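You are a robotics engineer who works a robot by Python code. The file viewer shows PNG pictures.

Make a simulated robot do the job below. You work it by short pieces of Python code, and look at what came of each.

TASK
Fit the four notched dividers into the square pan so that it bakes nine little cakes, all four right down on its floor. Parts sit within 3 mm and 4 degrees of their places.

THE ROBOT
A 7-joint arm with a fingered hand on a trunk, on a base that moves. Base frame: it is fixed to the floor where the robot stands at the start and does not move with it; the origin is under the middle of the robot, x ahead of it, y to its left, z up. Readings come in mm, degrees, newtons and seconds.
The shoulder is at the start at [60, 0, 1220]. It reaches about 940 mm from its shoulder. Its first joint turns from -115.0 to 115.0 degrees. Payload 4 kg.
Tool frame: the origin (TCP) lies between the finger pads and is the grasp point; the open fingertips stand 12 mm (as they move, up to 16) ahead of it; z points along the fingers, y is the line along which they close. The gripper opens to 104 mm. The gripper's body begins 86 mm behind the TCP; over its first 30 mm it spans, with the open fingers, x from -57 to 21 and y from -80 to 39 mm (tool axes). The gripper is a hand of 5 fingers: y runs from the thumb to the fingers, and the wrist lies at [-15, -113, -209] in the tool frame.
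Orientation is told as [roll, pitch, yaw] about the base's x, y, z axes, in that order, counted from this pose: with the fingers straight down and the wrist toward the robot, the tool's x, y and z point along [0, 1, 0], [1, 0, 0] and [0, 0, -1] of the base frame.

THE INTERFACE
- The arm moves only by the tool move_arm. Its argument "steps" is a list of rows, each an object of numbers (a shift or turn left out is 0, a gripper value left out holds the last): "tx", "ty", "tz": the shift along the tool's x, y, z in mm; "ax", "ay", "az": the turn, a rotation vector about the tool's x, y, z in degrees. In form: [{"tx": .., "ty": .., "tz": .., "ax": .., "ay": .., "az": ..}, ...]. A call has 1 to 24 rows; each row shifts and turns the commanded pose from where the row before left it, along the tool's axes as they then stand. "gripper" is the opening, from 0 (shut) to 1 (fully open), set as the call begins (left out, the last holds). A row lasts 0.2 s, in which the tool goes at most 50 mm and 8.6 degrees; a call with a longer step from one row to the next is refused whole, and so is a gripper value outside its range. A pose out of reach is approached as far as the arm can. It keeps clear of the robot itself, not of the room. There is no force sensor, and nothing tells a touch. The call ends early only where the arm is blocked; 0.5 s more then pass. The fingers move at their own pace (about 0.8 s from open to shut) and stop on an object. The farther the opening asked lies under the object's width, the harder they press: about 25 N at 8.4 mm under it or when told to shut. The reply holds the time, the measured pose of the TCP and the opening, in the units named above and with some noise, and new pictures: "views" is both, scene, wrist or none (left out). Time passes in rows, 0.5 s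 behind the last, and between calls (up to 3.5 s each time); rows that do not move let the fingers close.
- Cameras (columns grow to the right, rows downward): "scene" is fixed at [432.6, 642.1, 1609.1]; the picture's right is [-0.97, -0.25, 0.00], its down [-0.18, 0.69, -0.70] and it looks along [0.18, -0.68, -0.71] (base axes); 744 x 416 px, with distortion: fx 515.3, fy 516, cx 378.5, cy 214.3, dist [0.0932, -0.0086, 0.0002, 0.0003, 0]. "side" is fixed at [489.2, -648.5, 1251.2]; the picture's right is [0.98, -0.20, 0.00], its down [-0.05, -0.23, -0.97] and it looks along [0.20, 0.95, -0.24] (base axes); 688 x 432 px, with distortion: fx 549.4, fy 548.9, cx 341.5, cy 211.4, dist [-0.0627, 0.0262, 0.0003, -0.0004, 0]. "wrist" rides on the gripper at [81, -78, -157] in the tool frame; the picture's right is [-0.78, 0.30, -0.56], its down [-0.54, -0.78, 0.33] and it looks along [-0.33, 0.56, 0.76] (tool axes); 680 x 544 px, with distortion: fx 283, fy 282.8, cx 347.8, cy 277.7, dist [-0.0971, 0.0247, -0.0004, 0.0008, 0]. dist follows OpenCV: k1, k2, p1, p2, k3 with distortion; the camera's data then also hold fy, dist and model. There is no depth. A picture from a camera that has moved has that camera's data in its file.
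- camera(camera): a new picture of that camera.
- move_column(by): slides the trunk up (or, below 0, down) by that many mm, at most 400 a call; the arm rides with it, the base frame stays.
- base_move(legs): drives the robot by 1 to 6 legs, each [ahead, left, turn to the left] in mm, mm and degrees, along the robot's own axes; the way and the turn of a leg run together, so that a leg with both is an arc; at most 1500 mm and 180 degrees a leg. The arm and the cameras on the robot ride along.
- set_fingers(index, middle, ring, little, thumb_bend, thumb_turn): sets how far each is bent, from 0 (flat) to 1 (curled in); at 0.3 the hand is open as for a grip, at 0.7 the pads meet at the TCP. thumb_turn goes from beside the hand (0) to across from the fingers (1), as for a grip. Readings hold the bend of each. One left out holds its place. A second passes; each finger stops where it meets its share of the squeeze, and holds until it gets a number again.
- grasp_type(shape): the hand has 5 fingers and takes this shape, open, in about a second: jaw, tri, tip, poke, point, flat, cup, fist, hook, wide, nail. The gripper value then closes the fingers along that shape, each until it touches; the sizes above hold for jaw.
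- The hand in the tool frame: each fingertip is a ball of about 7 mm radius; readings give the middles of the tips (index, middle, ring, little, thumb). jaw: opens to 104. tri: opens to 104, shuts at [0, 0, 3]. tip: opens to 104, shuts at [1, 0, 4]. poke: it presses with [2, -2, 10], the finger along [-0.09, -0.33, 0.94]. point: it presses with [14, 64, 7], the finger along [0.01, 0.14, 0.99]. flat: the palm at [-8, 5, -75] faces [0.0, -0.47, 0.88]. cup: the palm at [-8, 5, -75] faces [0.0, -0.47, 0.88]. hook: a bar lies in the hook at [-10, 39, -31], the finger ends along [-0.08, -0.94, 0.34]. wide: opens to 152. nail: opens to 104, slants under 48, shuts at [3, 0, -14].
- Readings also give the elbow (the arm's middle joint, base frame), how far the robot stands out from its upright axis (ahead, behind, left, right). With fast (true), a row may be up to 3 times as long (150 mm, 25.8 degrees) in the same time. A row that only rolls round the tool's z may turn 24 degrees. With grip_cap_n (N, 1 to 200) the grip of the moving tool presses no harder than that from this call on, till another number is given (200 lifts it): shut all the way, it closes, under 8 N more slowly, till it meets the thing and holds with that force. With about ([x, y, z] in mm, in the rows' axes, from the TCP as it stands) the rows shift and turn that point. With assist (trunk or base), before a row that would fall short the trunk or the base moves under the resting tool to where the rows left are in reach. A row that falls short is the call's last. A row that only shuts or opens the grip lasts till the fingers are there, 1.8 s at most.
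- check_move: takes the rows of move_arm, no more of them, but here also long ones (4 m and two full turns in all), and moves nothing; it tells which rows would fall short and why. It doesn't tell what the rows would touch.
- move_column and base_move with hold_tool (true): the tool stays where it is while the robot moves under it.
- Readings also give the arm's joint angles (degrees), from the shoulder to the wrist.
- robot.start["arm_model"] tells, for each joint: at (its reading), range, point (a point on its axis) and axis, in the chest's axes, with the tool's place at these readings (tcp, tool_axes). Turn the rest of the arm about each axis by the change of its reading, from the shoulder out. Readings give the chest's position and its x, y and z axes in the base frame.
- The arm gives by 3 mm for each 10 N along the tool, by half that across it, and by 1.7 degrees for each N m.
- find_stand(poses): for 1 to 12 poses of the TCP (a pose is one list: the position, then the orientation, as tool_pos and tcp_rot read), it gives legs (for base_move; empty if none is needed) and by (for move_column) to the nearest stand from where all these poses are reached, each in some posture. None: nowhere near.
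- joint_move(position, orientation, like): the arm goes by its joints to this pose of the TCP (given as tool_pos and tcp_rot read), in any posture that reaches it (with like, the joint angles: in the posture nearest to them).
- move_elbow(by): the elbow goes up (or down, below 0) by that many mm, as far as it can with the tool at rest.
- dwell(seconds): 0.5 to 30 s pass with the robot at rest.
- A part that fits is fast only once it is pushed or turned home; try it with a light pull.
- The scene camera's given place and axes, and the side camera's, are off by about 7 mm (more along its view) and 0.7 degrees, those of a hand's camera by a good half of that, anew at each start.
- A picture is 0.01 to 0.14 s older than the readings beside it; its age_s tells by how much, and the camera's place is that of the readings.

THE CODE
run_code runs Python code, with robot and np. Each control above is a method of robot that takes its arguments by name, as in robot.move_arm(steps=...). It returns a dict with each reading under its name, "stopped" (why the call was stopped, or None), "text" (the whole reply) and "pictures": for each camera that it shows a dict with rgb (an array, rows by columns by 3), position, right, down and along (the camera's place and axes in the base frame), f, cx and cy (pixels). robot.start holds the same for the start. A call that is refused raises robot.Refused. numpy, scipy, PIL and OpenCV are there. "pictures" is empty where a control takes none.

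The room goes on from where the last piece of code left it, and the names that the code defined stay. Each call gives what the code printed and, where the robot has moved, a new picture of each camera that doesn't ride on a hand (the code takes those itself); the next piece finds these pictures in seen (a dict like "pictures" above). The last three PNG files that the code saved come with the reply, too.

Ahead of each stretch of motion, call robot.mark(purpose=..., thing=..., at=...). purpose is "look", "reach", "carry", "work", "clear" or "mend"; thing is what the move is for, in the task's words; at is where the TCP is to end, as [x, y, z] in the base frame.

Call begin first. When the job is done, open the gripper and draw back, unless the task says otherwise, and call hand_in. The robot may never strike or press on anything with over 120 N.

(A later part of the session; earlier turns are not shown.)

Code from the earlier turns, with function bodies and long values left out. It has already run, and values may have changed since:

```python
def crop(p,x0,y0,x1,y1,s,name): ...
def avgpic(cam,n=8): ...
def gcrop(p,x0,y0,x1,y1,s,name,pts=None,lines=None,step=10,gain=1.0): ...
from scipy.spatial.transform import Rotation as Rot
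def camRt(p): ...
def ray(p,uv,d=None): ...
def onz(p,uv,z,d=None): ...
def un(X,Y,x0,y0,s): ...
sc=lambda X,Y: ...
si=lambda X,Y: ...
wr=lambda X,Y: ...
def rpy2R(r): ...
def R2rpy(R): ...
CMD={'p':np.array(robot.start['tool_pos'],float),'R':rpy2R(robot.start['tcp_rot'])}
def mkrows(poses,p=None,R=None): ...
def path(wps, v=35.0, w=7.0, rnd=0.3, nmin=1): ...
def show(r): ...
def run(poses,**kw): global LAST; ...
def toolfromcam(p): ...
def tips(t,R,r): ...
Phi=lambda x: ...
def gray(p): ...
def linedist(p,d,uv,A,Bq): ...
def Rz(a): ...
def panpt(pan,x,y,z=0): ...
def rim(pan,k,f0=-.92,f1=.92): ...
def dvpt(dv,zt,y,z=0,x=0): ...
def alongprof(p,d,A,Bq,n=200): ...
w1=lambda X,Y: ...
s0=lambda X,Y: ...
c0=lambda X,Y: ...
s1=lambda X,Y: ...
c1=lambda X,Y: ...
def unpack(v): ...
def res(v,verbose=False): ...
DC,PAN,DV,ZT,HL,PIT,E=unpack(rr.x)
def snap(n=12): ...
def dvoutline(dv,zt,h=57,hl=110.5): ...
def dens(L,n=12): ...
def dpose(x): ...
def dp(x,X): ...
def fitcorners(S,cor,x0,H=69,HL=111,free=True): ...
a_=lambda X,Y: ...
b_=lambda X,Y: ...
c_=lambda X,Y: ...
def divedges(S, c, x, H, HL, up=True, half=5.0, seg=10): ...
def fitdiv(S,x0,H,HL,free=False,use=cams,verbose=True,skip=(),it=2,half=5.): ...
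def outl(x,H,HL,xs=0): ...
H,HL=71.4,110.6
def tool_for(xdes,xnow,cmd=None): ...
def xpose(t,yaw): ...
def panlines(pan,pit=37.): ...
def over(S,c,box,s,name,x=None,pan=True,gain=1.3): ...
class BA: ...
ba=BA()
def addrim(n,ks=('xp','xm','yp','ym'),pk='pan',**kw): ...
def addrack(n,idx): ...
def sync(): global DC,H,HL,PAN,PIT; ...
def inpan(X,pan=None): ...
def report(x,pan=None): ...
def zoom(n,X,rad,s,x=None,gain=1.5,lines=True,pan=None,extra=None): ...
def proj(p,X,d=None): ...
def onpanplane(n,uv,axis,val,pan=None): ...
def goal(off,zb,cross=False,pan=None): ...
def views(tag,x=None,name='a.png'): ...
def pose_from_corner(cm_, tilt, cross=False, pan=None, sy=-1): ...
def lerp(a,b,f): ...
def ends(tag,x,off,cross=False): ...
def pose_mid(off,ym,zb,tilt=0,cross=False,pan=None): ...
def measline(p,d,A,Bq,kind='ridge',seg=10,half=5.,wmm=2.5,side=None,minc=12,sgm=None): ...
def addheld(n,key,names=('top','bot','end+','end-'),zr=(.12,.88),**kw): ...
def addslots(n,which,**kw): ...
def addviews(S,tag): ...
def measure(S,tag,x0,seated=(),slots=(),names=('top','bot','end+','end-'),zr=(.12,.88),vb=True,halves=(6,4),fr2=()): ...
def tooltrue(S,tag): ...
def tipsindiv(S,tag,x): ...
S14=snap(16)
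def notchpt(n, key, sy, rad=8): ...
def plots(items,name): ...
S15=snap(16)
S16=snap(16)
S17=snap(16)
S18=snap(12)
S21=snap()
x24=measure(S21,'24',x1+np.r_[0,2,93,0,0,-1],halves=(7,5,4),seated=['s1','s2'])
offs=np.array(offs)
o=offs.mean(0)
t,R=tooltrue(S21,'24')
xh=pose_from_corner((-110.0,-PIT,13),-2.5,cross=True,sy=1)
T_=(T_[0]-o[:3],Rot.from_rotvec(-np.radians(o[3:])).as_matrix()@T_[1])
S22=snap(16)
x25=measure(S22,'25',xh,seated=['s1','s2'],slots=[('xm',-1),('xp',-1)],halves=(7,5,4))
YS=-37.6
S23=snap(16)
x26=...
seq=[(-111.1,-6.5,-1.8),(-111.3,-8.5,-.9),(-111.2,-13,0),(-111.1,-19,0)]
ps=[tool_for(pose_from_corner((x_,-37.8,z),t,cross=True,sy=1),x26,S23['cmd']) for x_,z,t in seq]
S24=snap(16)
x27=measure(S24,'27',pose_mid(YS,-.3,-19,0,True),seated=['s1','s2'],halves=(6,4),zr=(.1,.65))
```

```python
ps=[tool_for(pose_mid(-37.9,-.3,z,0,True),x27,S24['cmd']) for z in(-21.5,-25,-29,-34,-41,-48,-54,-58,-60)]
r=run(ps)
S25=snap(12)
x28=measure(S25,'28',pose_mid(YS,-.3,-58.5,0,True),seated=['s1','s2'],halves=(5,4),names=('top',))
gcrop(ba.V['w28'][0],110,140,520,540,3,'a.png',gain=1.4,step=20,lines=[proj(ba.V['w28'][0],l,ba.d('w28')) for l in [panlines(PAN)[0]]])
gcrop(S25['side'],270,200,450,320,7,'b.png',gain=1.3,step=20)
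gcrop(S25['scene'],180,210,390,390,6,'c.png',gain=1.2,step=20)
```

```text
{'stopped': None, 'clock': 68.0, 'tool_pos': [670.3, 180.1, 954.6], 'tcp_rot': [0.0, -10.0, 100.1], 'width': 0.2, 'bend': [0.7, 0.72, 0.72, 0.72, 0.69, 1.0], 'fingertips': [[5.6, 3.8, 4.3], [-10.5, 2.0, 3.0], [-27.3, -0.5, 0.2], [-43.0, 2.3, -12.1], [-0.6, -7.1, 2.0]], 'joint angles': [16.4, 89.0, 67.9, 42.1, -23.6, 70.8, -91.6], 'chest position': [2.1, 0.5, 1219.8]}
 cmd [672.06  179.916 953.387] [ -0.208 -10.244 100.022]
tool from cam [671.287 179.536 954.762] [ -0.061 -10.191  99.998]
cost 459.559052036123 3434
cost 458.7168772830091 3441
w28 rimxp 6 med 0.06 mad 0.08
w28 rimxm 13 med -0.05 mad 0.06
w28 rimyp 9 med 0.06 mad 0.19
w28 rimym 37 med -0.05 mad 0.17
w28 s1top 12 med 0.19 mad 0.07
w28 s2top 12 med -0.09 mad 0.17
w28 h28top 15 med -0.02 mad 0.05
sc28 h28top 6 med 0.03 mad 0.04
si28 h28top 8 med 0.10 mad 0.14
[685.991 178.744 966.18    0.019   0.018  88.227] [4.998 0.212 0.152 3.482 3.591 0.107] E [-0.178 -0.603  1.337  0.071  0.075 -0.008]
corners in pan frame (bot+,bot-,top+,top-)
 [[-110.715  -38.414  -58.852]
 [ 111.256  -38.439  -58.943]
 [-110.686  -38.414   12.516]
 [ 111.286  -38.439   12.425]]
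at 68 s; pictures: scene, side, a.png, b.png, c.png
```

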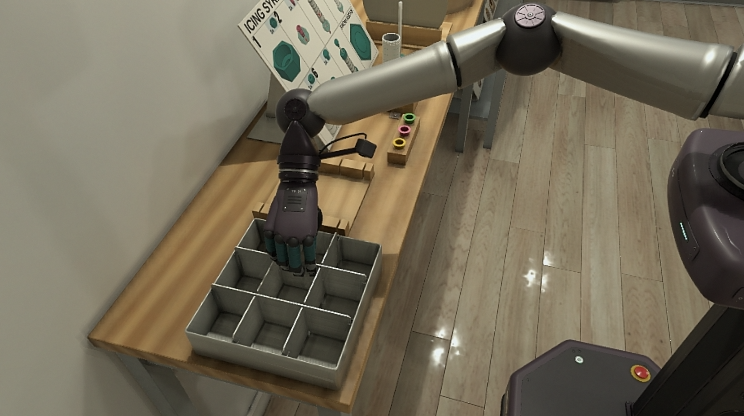

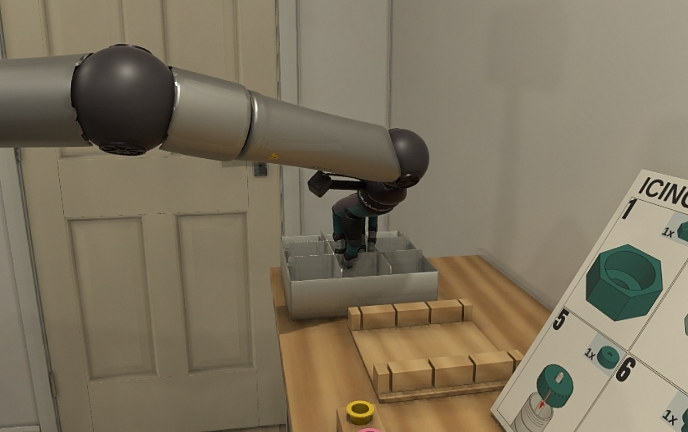

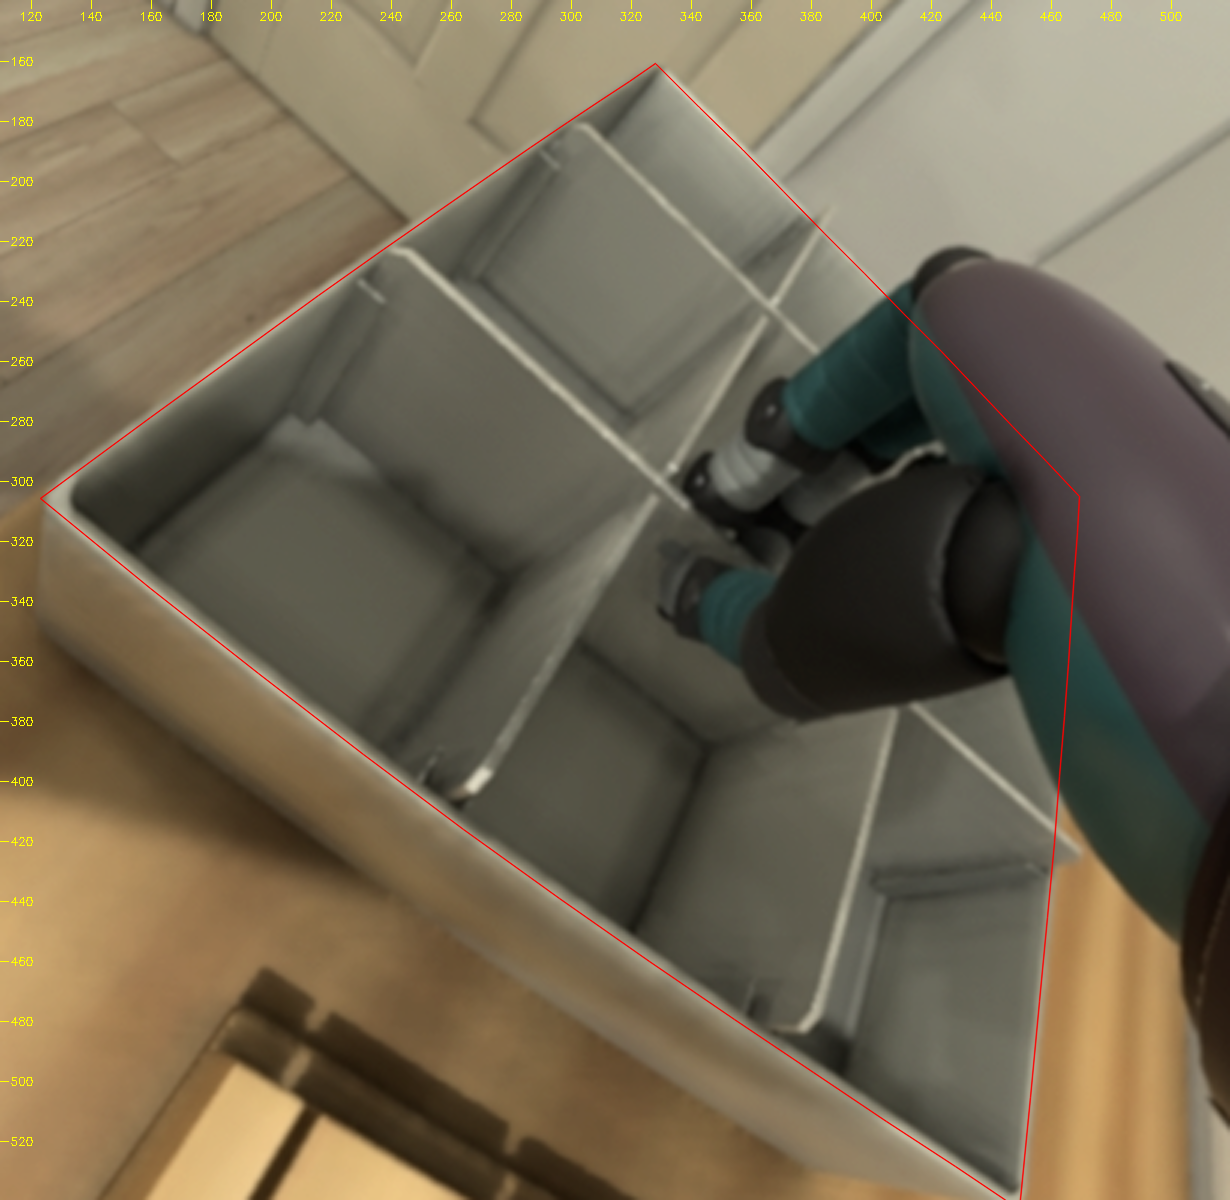

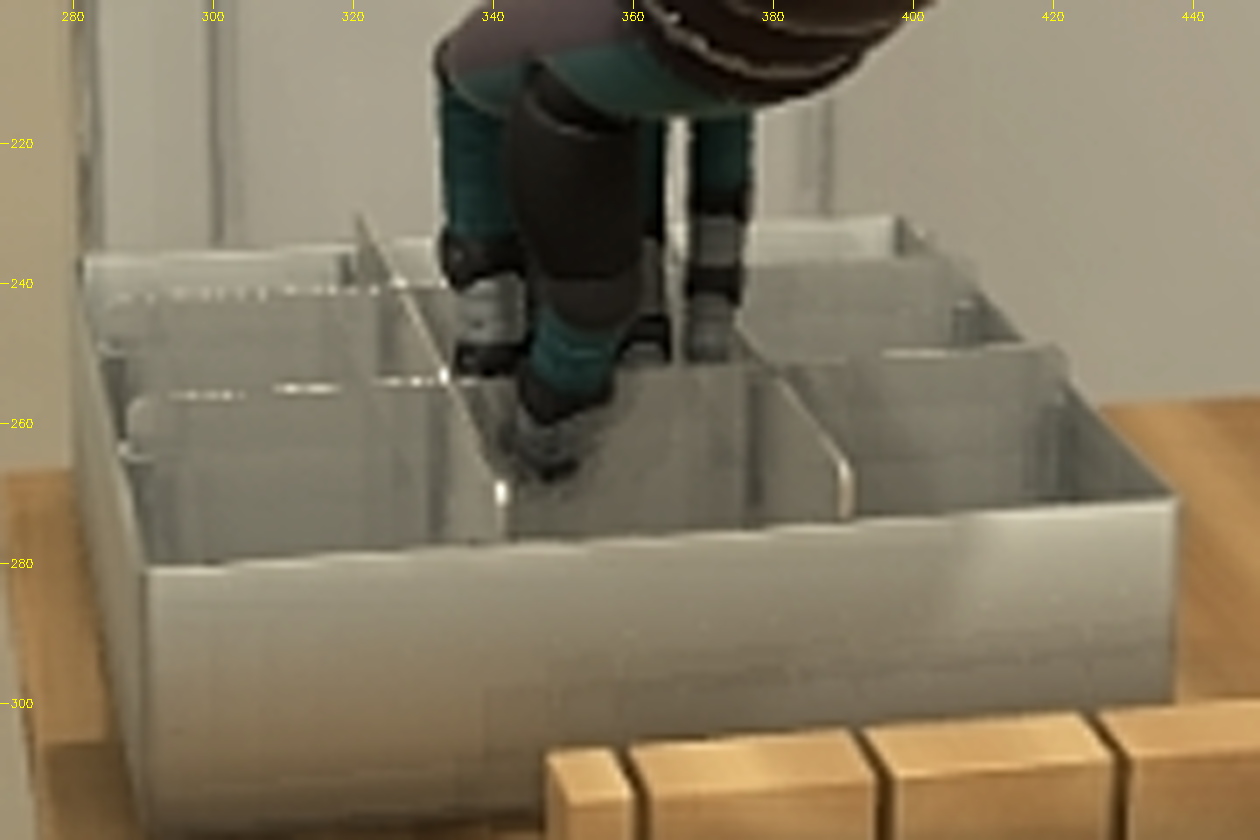

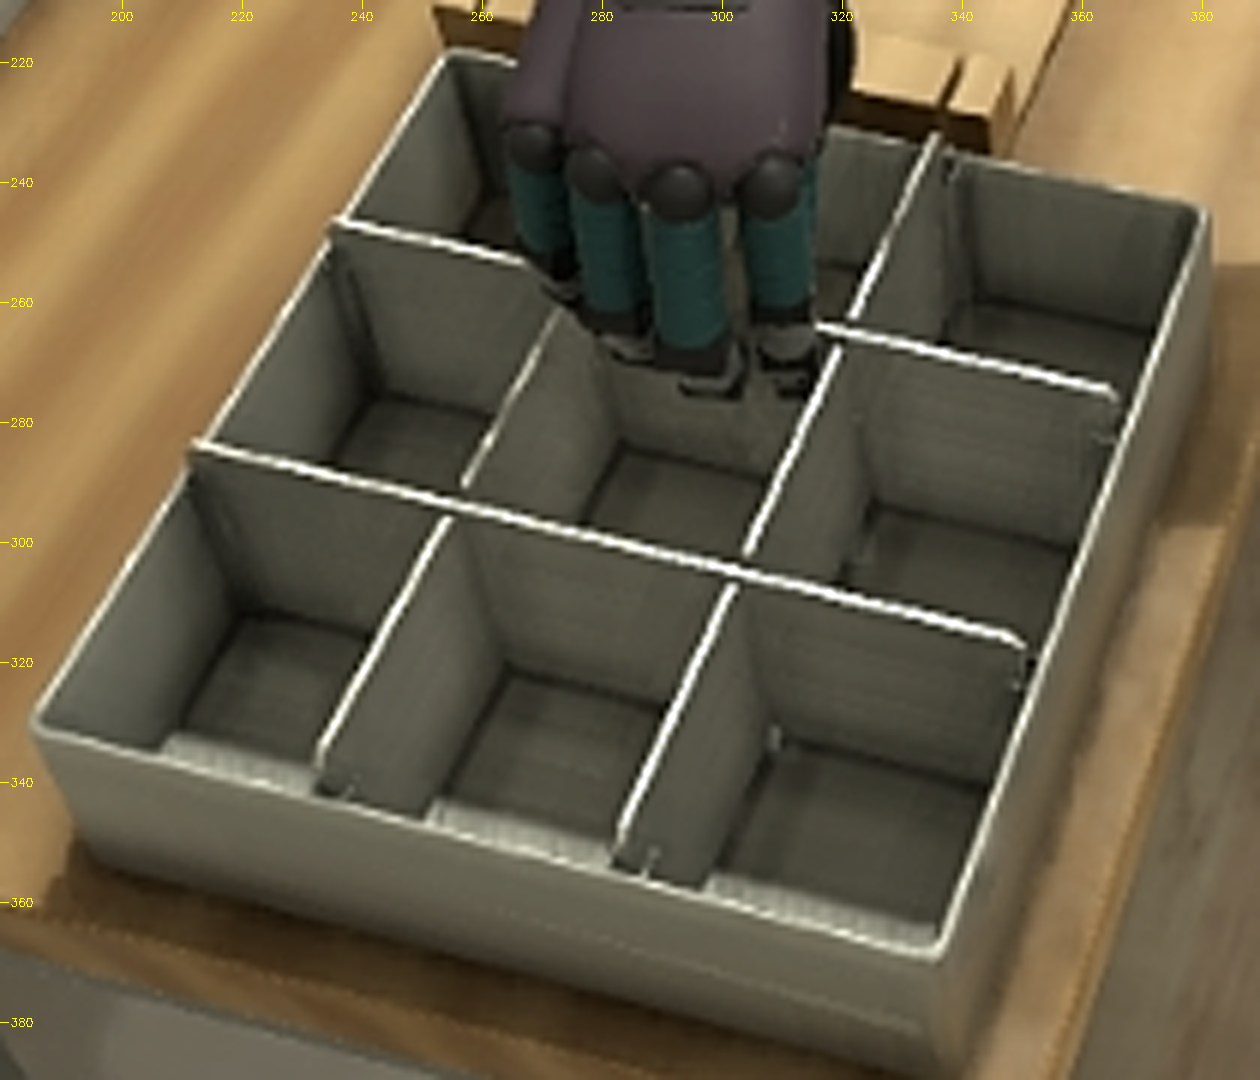

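```python
end=CMD['p']+[-45,-45,165]
robot.mark(purpose='clear',thing='second notch-down divider',at=end.tolist())
r=run([(CMD['p'].copy(),CMD['R'].copy())],gripper=0.21)
a=(CMD['p'].copy(),CMD['R'].copy())
r=run([(a[0]+[0,0,z],a[1]) for z in(8,26,50)])
r=run(path([(end,Rz(-12)@a[1])],v=40),gripper=1.0)
S26=snap(16); addviews(S26,'30')
fin={'f1':pose_mid(-37.5,0,-58.7),'f2':pose_mid(37.5,0,-58.7),'f3':pose_mid(37.5,0,-58.7,0,True),'f4':pose_mid(-37.5,0,-58.7,0,True)}
for k,v in fin.items(): ba.add(k,v,[3,3,3,2,2,2])
ba.add('pan2',PAN,[5,5,2,1,.01])
for it in range(2):
    addrim('w30',pk='pan2',half=6); addrim('sc30',pk='pan2'); addrim('si30',('yp','ym'),pk='pan2')
    for k in fin:
        for n in('w30','sc30','si30'): addheld(n,k,('top',),half=5 if it==0 else 4)
    ba.solve(list(fin)+['E_w30','pan2'])
print('pan',PAN,ba.par['pan2'])
for k in fin: print(k,inpan(dp(ba.par[k],[[0,HL,0],[0,-HL,0]]),ba.par['pan2']).round(1).tolist())
ba.res(ba.par,lambda n,name:n.endswith('30'))
gcrop(S26['wrist'],100,170,460,480,4,'a.png',gain=1.4,step=20)
gcrop(S26['side'],270,215,450,325,7,'b.png',gain=1.3,step=20)
gcrop(S26['scene'],180,210,390,390,6,'c.png',gain=1.2,step=20)
```

```text
{'stopped': None, 'clock': 69.3, 'tool_pos': [669.8, 180.1, 953.5], 'tcp_rot': [-0.1, -10.1, 100.2], 'width': 23.5, 'bend': [0.61, 0.62, 0.62, 0.62, 0.6, 1.0], 'fingertips': [[6.4, 17.6, 4.0], [-11.9, 18.4, 3.7], [-27.0, 18.3, -0.1], [-43.2, 20.2, -12.2], [0.2, -19.1, 2.6]], 'joint angles': [16.3, 89.1, 67.9, 41.9, -23.7, 70.9, -91.8], 'chest position': [2.1, 0.4, 1219.7]}
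 cmd [672.06  179.916 953.387] [ -0.208 -10.244 100.022]
{'stopped': None, 'clock': 70.5, 'tool_pos': [670.2, 179.0, 1004.3], 'tcp_rot': [-0.1, -10.0, 100.2], 'width': 23.3, 'bend': [0.61, 0.62, 0.62, 0.62, 0.61, 1.0], 'fingertips': [[6.4, 17.6, 4.0], [-11.9, 18.4, 3.7], [-27.0, 18.3, -0.1], [-43.2, 20.2, -12.2], [0.2, -19.1, 2.6]], 'joint angles': [17.4, 85.7, 71.1, 43.5, -25.3, 73.1, -88.0], 'chest position': [3.0, 0.3, 1225.4]}
 cmd [ 672.06   179.916 1003.387] [ -0.208 -10.244 100.022]
{'stopped': None, 'clock': 72.0, 'tool_pos': [626.3, 133.9, 1118.4], 'tcp_rot': [-0.3, -10.1, 88.4], 'width': 96.3, 'bend': [0.31, 0.3, 0.3, 0.33, 0.33, 0.97], 'fingertips': [[6.2, 57.2, 2.1], [-10.1, 59.6, 4.1], [-27.5, 59.7, 0.4], [-41.6, 54.3, -18.0], [0.6, -58.2, 2.3]], 'joint angles': [34.5, 69.6, 73.7, 68.3, -20.2, 62.7, -73.0], 'chest position': [2.5, -0.2, 1225.4]}
 cmd [ 627.06   134.916 1118.387] [ -0.208 -10.244  88.022]
tool from cam [ 625.607  133.168 1118.647] [ -0.141 -10.176  88.267]
cost 483.0117666307994 3666
cost 481.87539187776787 3671
pan [686.876 217.161  -1.767 953.71  113.975] [686.706 217.149  -1.86  953.776 113.977]
f1 [[-36.6, 110.9, 11.4], [-35.8, -111.0, 11.1]]
f2 [[37.6, 111.0, 14.6], [39.3, -110.9, 11.4]]
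f3 [[-110.9, 38.0, 12.4], [111.1, 37.7, 12.7]]
f4 [[-110.8, -38.6, 12.6], [111.2, -38.2, 12.7]]
w30 rimxp 3 med 0.03 mad 0.00
w30 rimxm 14 med -0.07 mad 0.14
w30 rimyp 9 med 0.06 mad 0.04
w30 rimym 17 med -0.03 mad 0.06
sc30 rimxp 12 med 0.11 mad 0.03
sc30 rimxm 11 med 0.04 mad 0.06
sc30 rimyp 14 med -0.20 mad 0.08
sc30 rimym 11 med 0.12 mad 0.09
si30 rimyp 8 med 0.11 mad 0.14
si30 rimym 13 med -0.02 mad 0.05
w30 f1top 11 med 0.07 mad 0.08
sc30 f1top 8 med -0.04 mad 0.02
si30 f1top 2 med -0.05 mad 0.04
w30 f2top 6 med 0.08 mad 0.00
sc30 f2top 8 med -0.06 mad 0.01
si30 f2top 2 med -0.10 mad 0.05
w30 f3top 9 med 0.03 mad 0.04
sc30 f3top 9 med -0.03 mad 0.03
si30 f3top 1 med -0.17 mad 0.00
w30 f4top 9 med -0.05 mad 0.03
sc30 f4top 9 med 0.04 mad 0.04
si30 f4top 9 med 0.07 mad 0.08
at 77 s; pictures: scene, side, a.png, b.png, c.png
```

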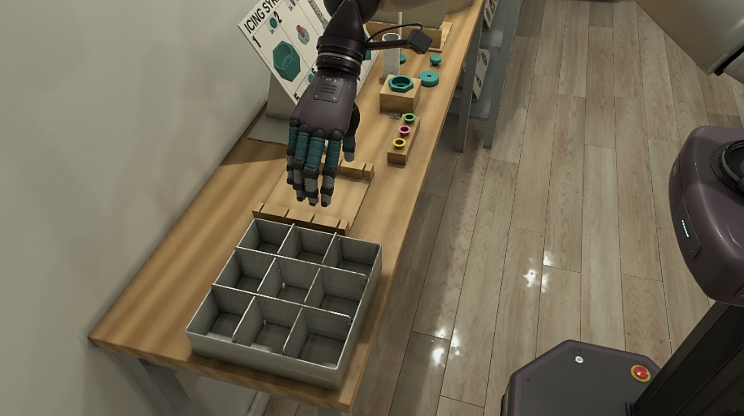

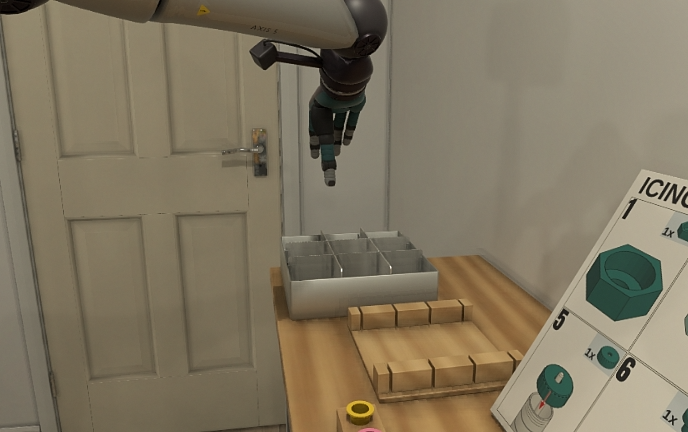

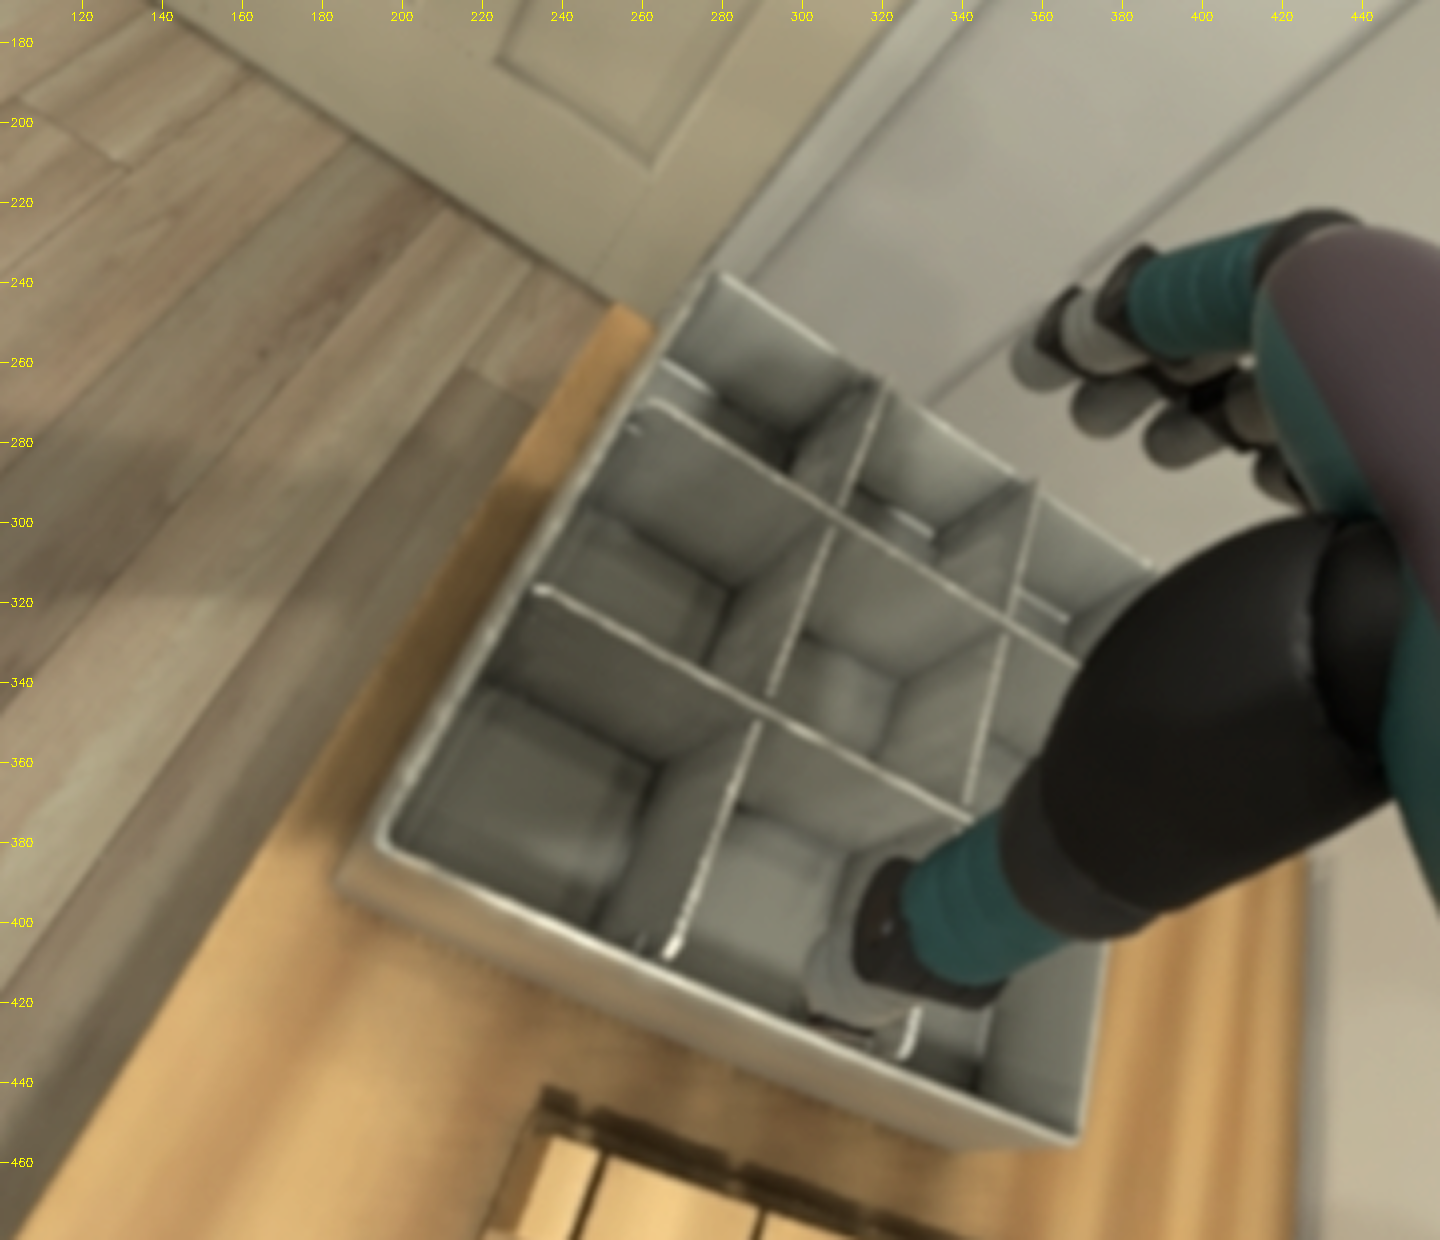

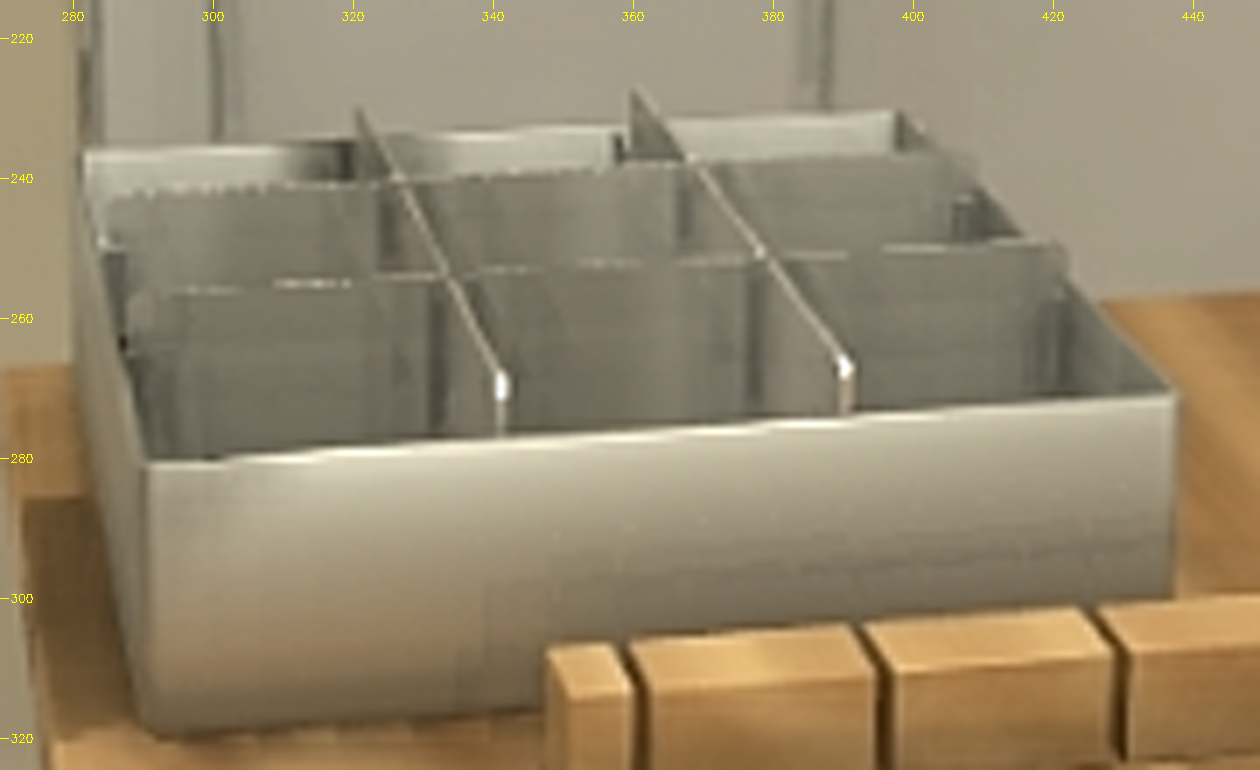

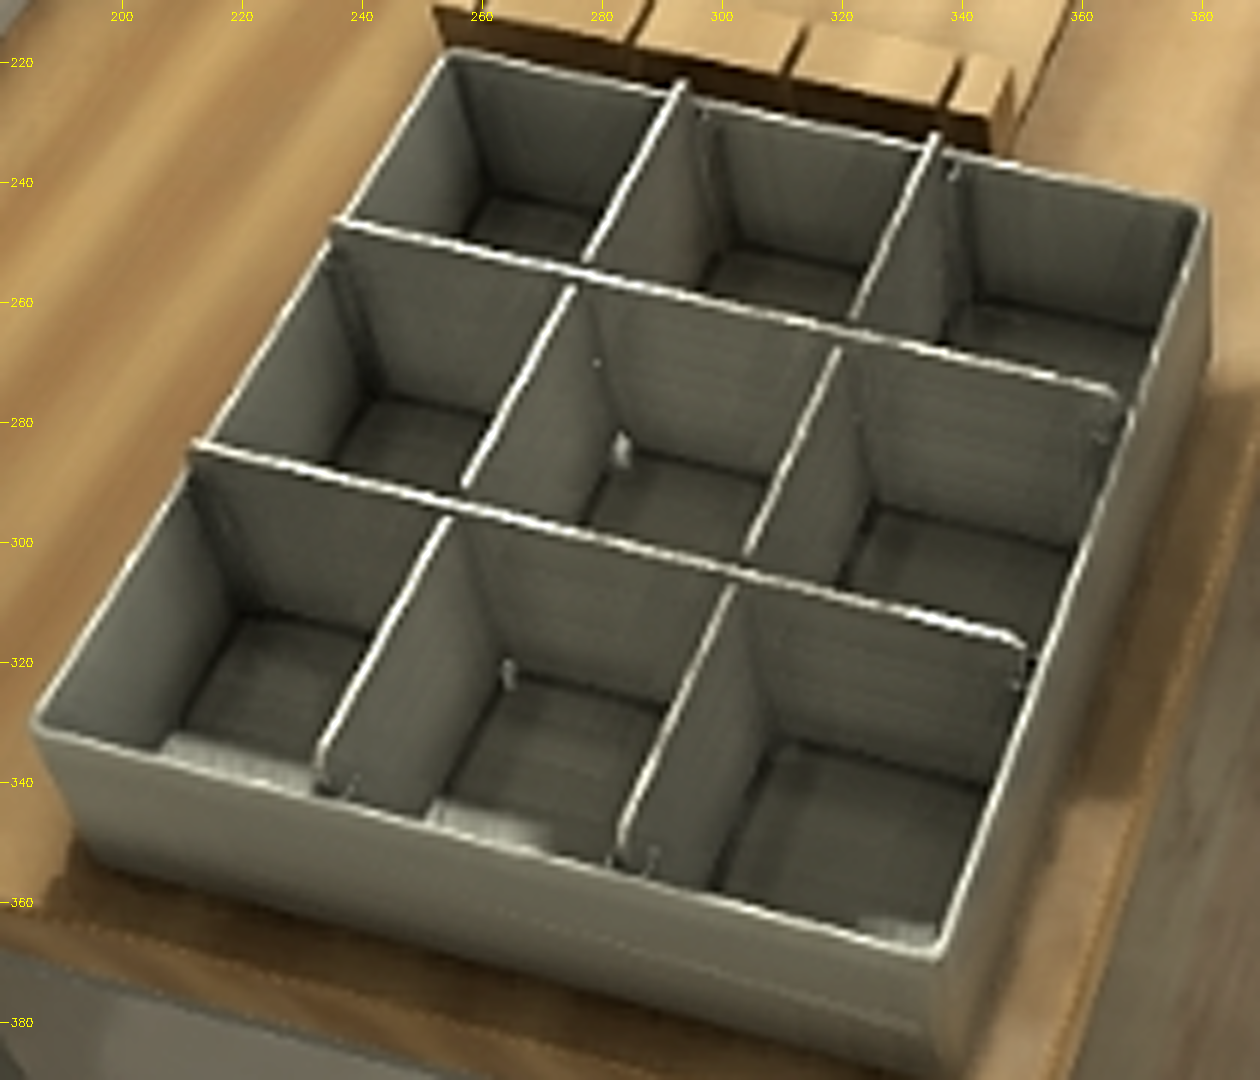

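Request:
hand_in()

```text
Handed in.
```

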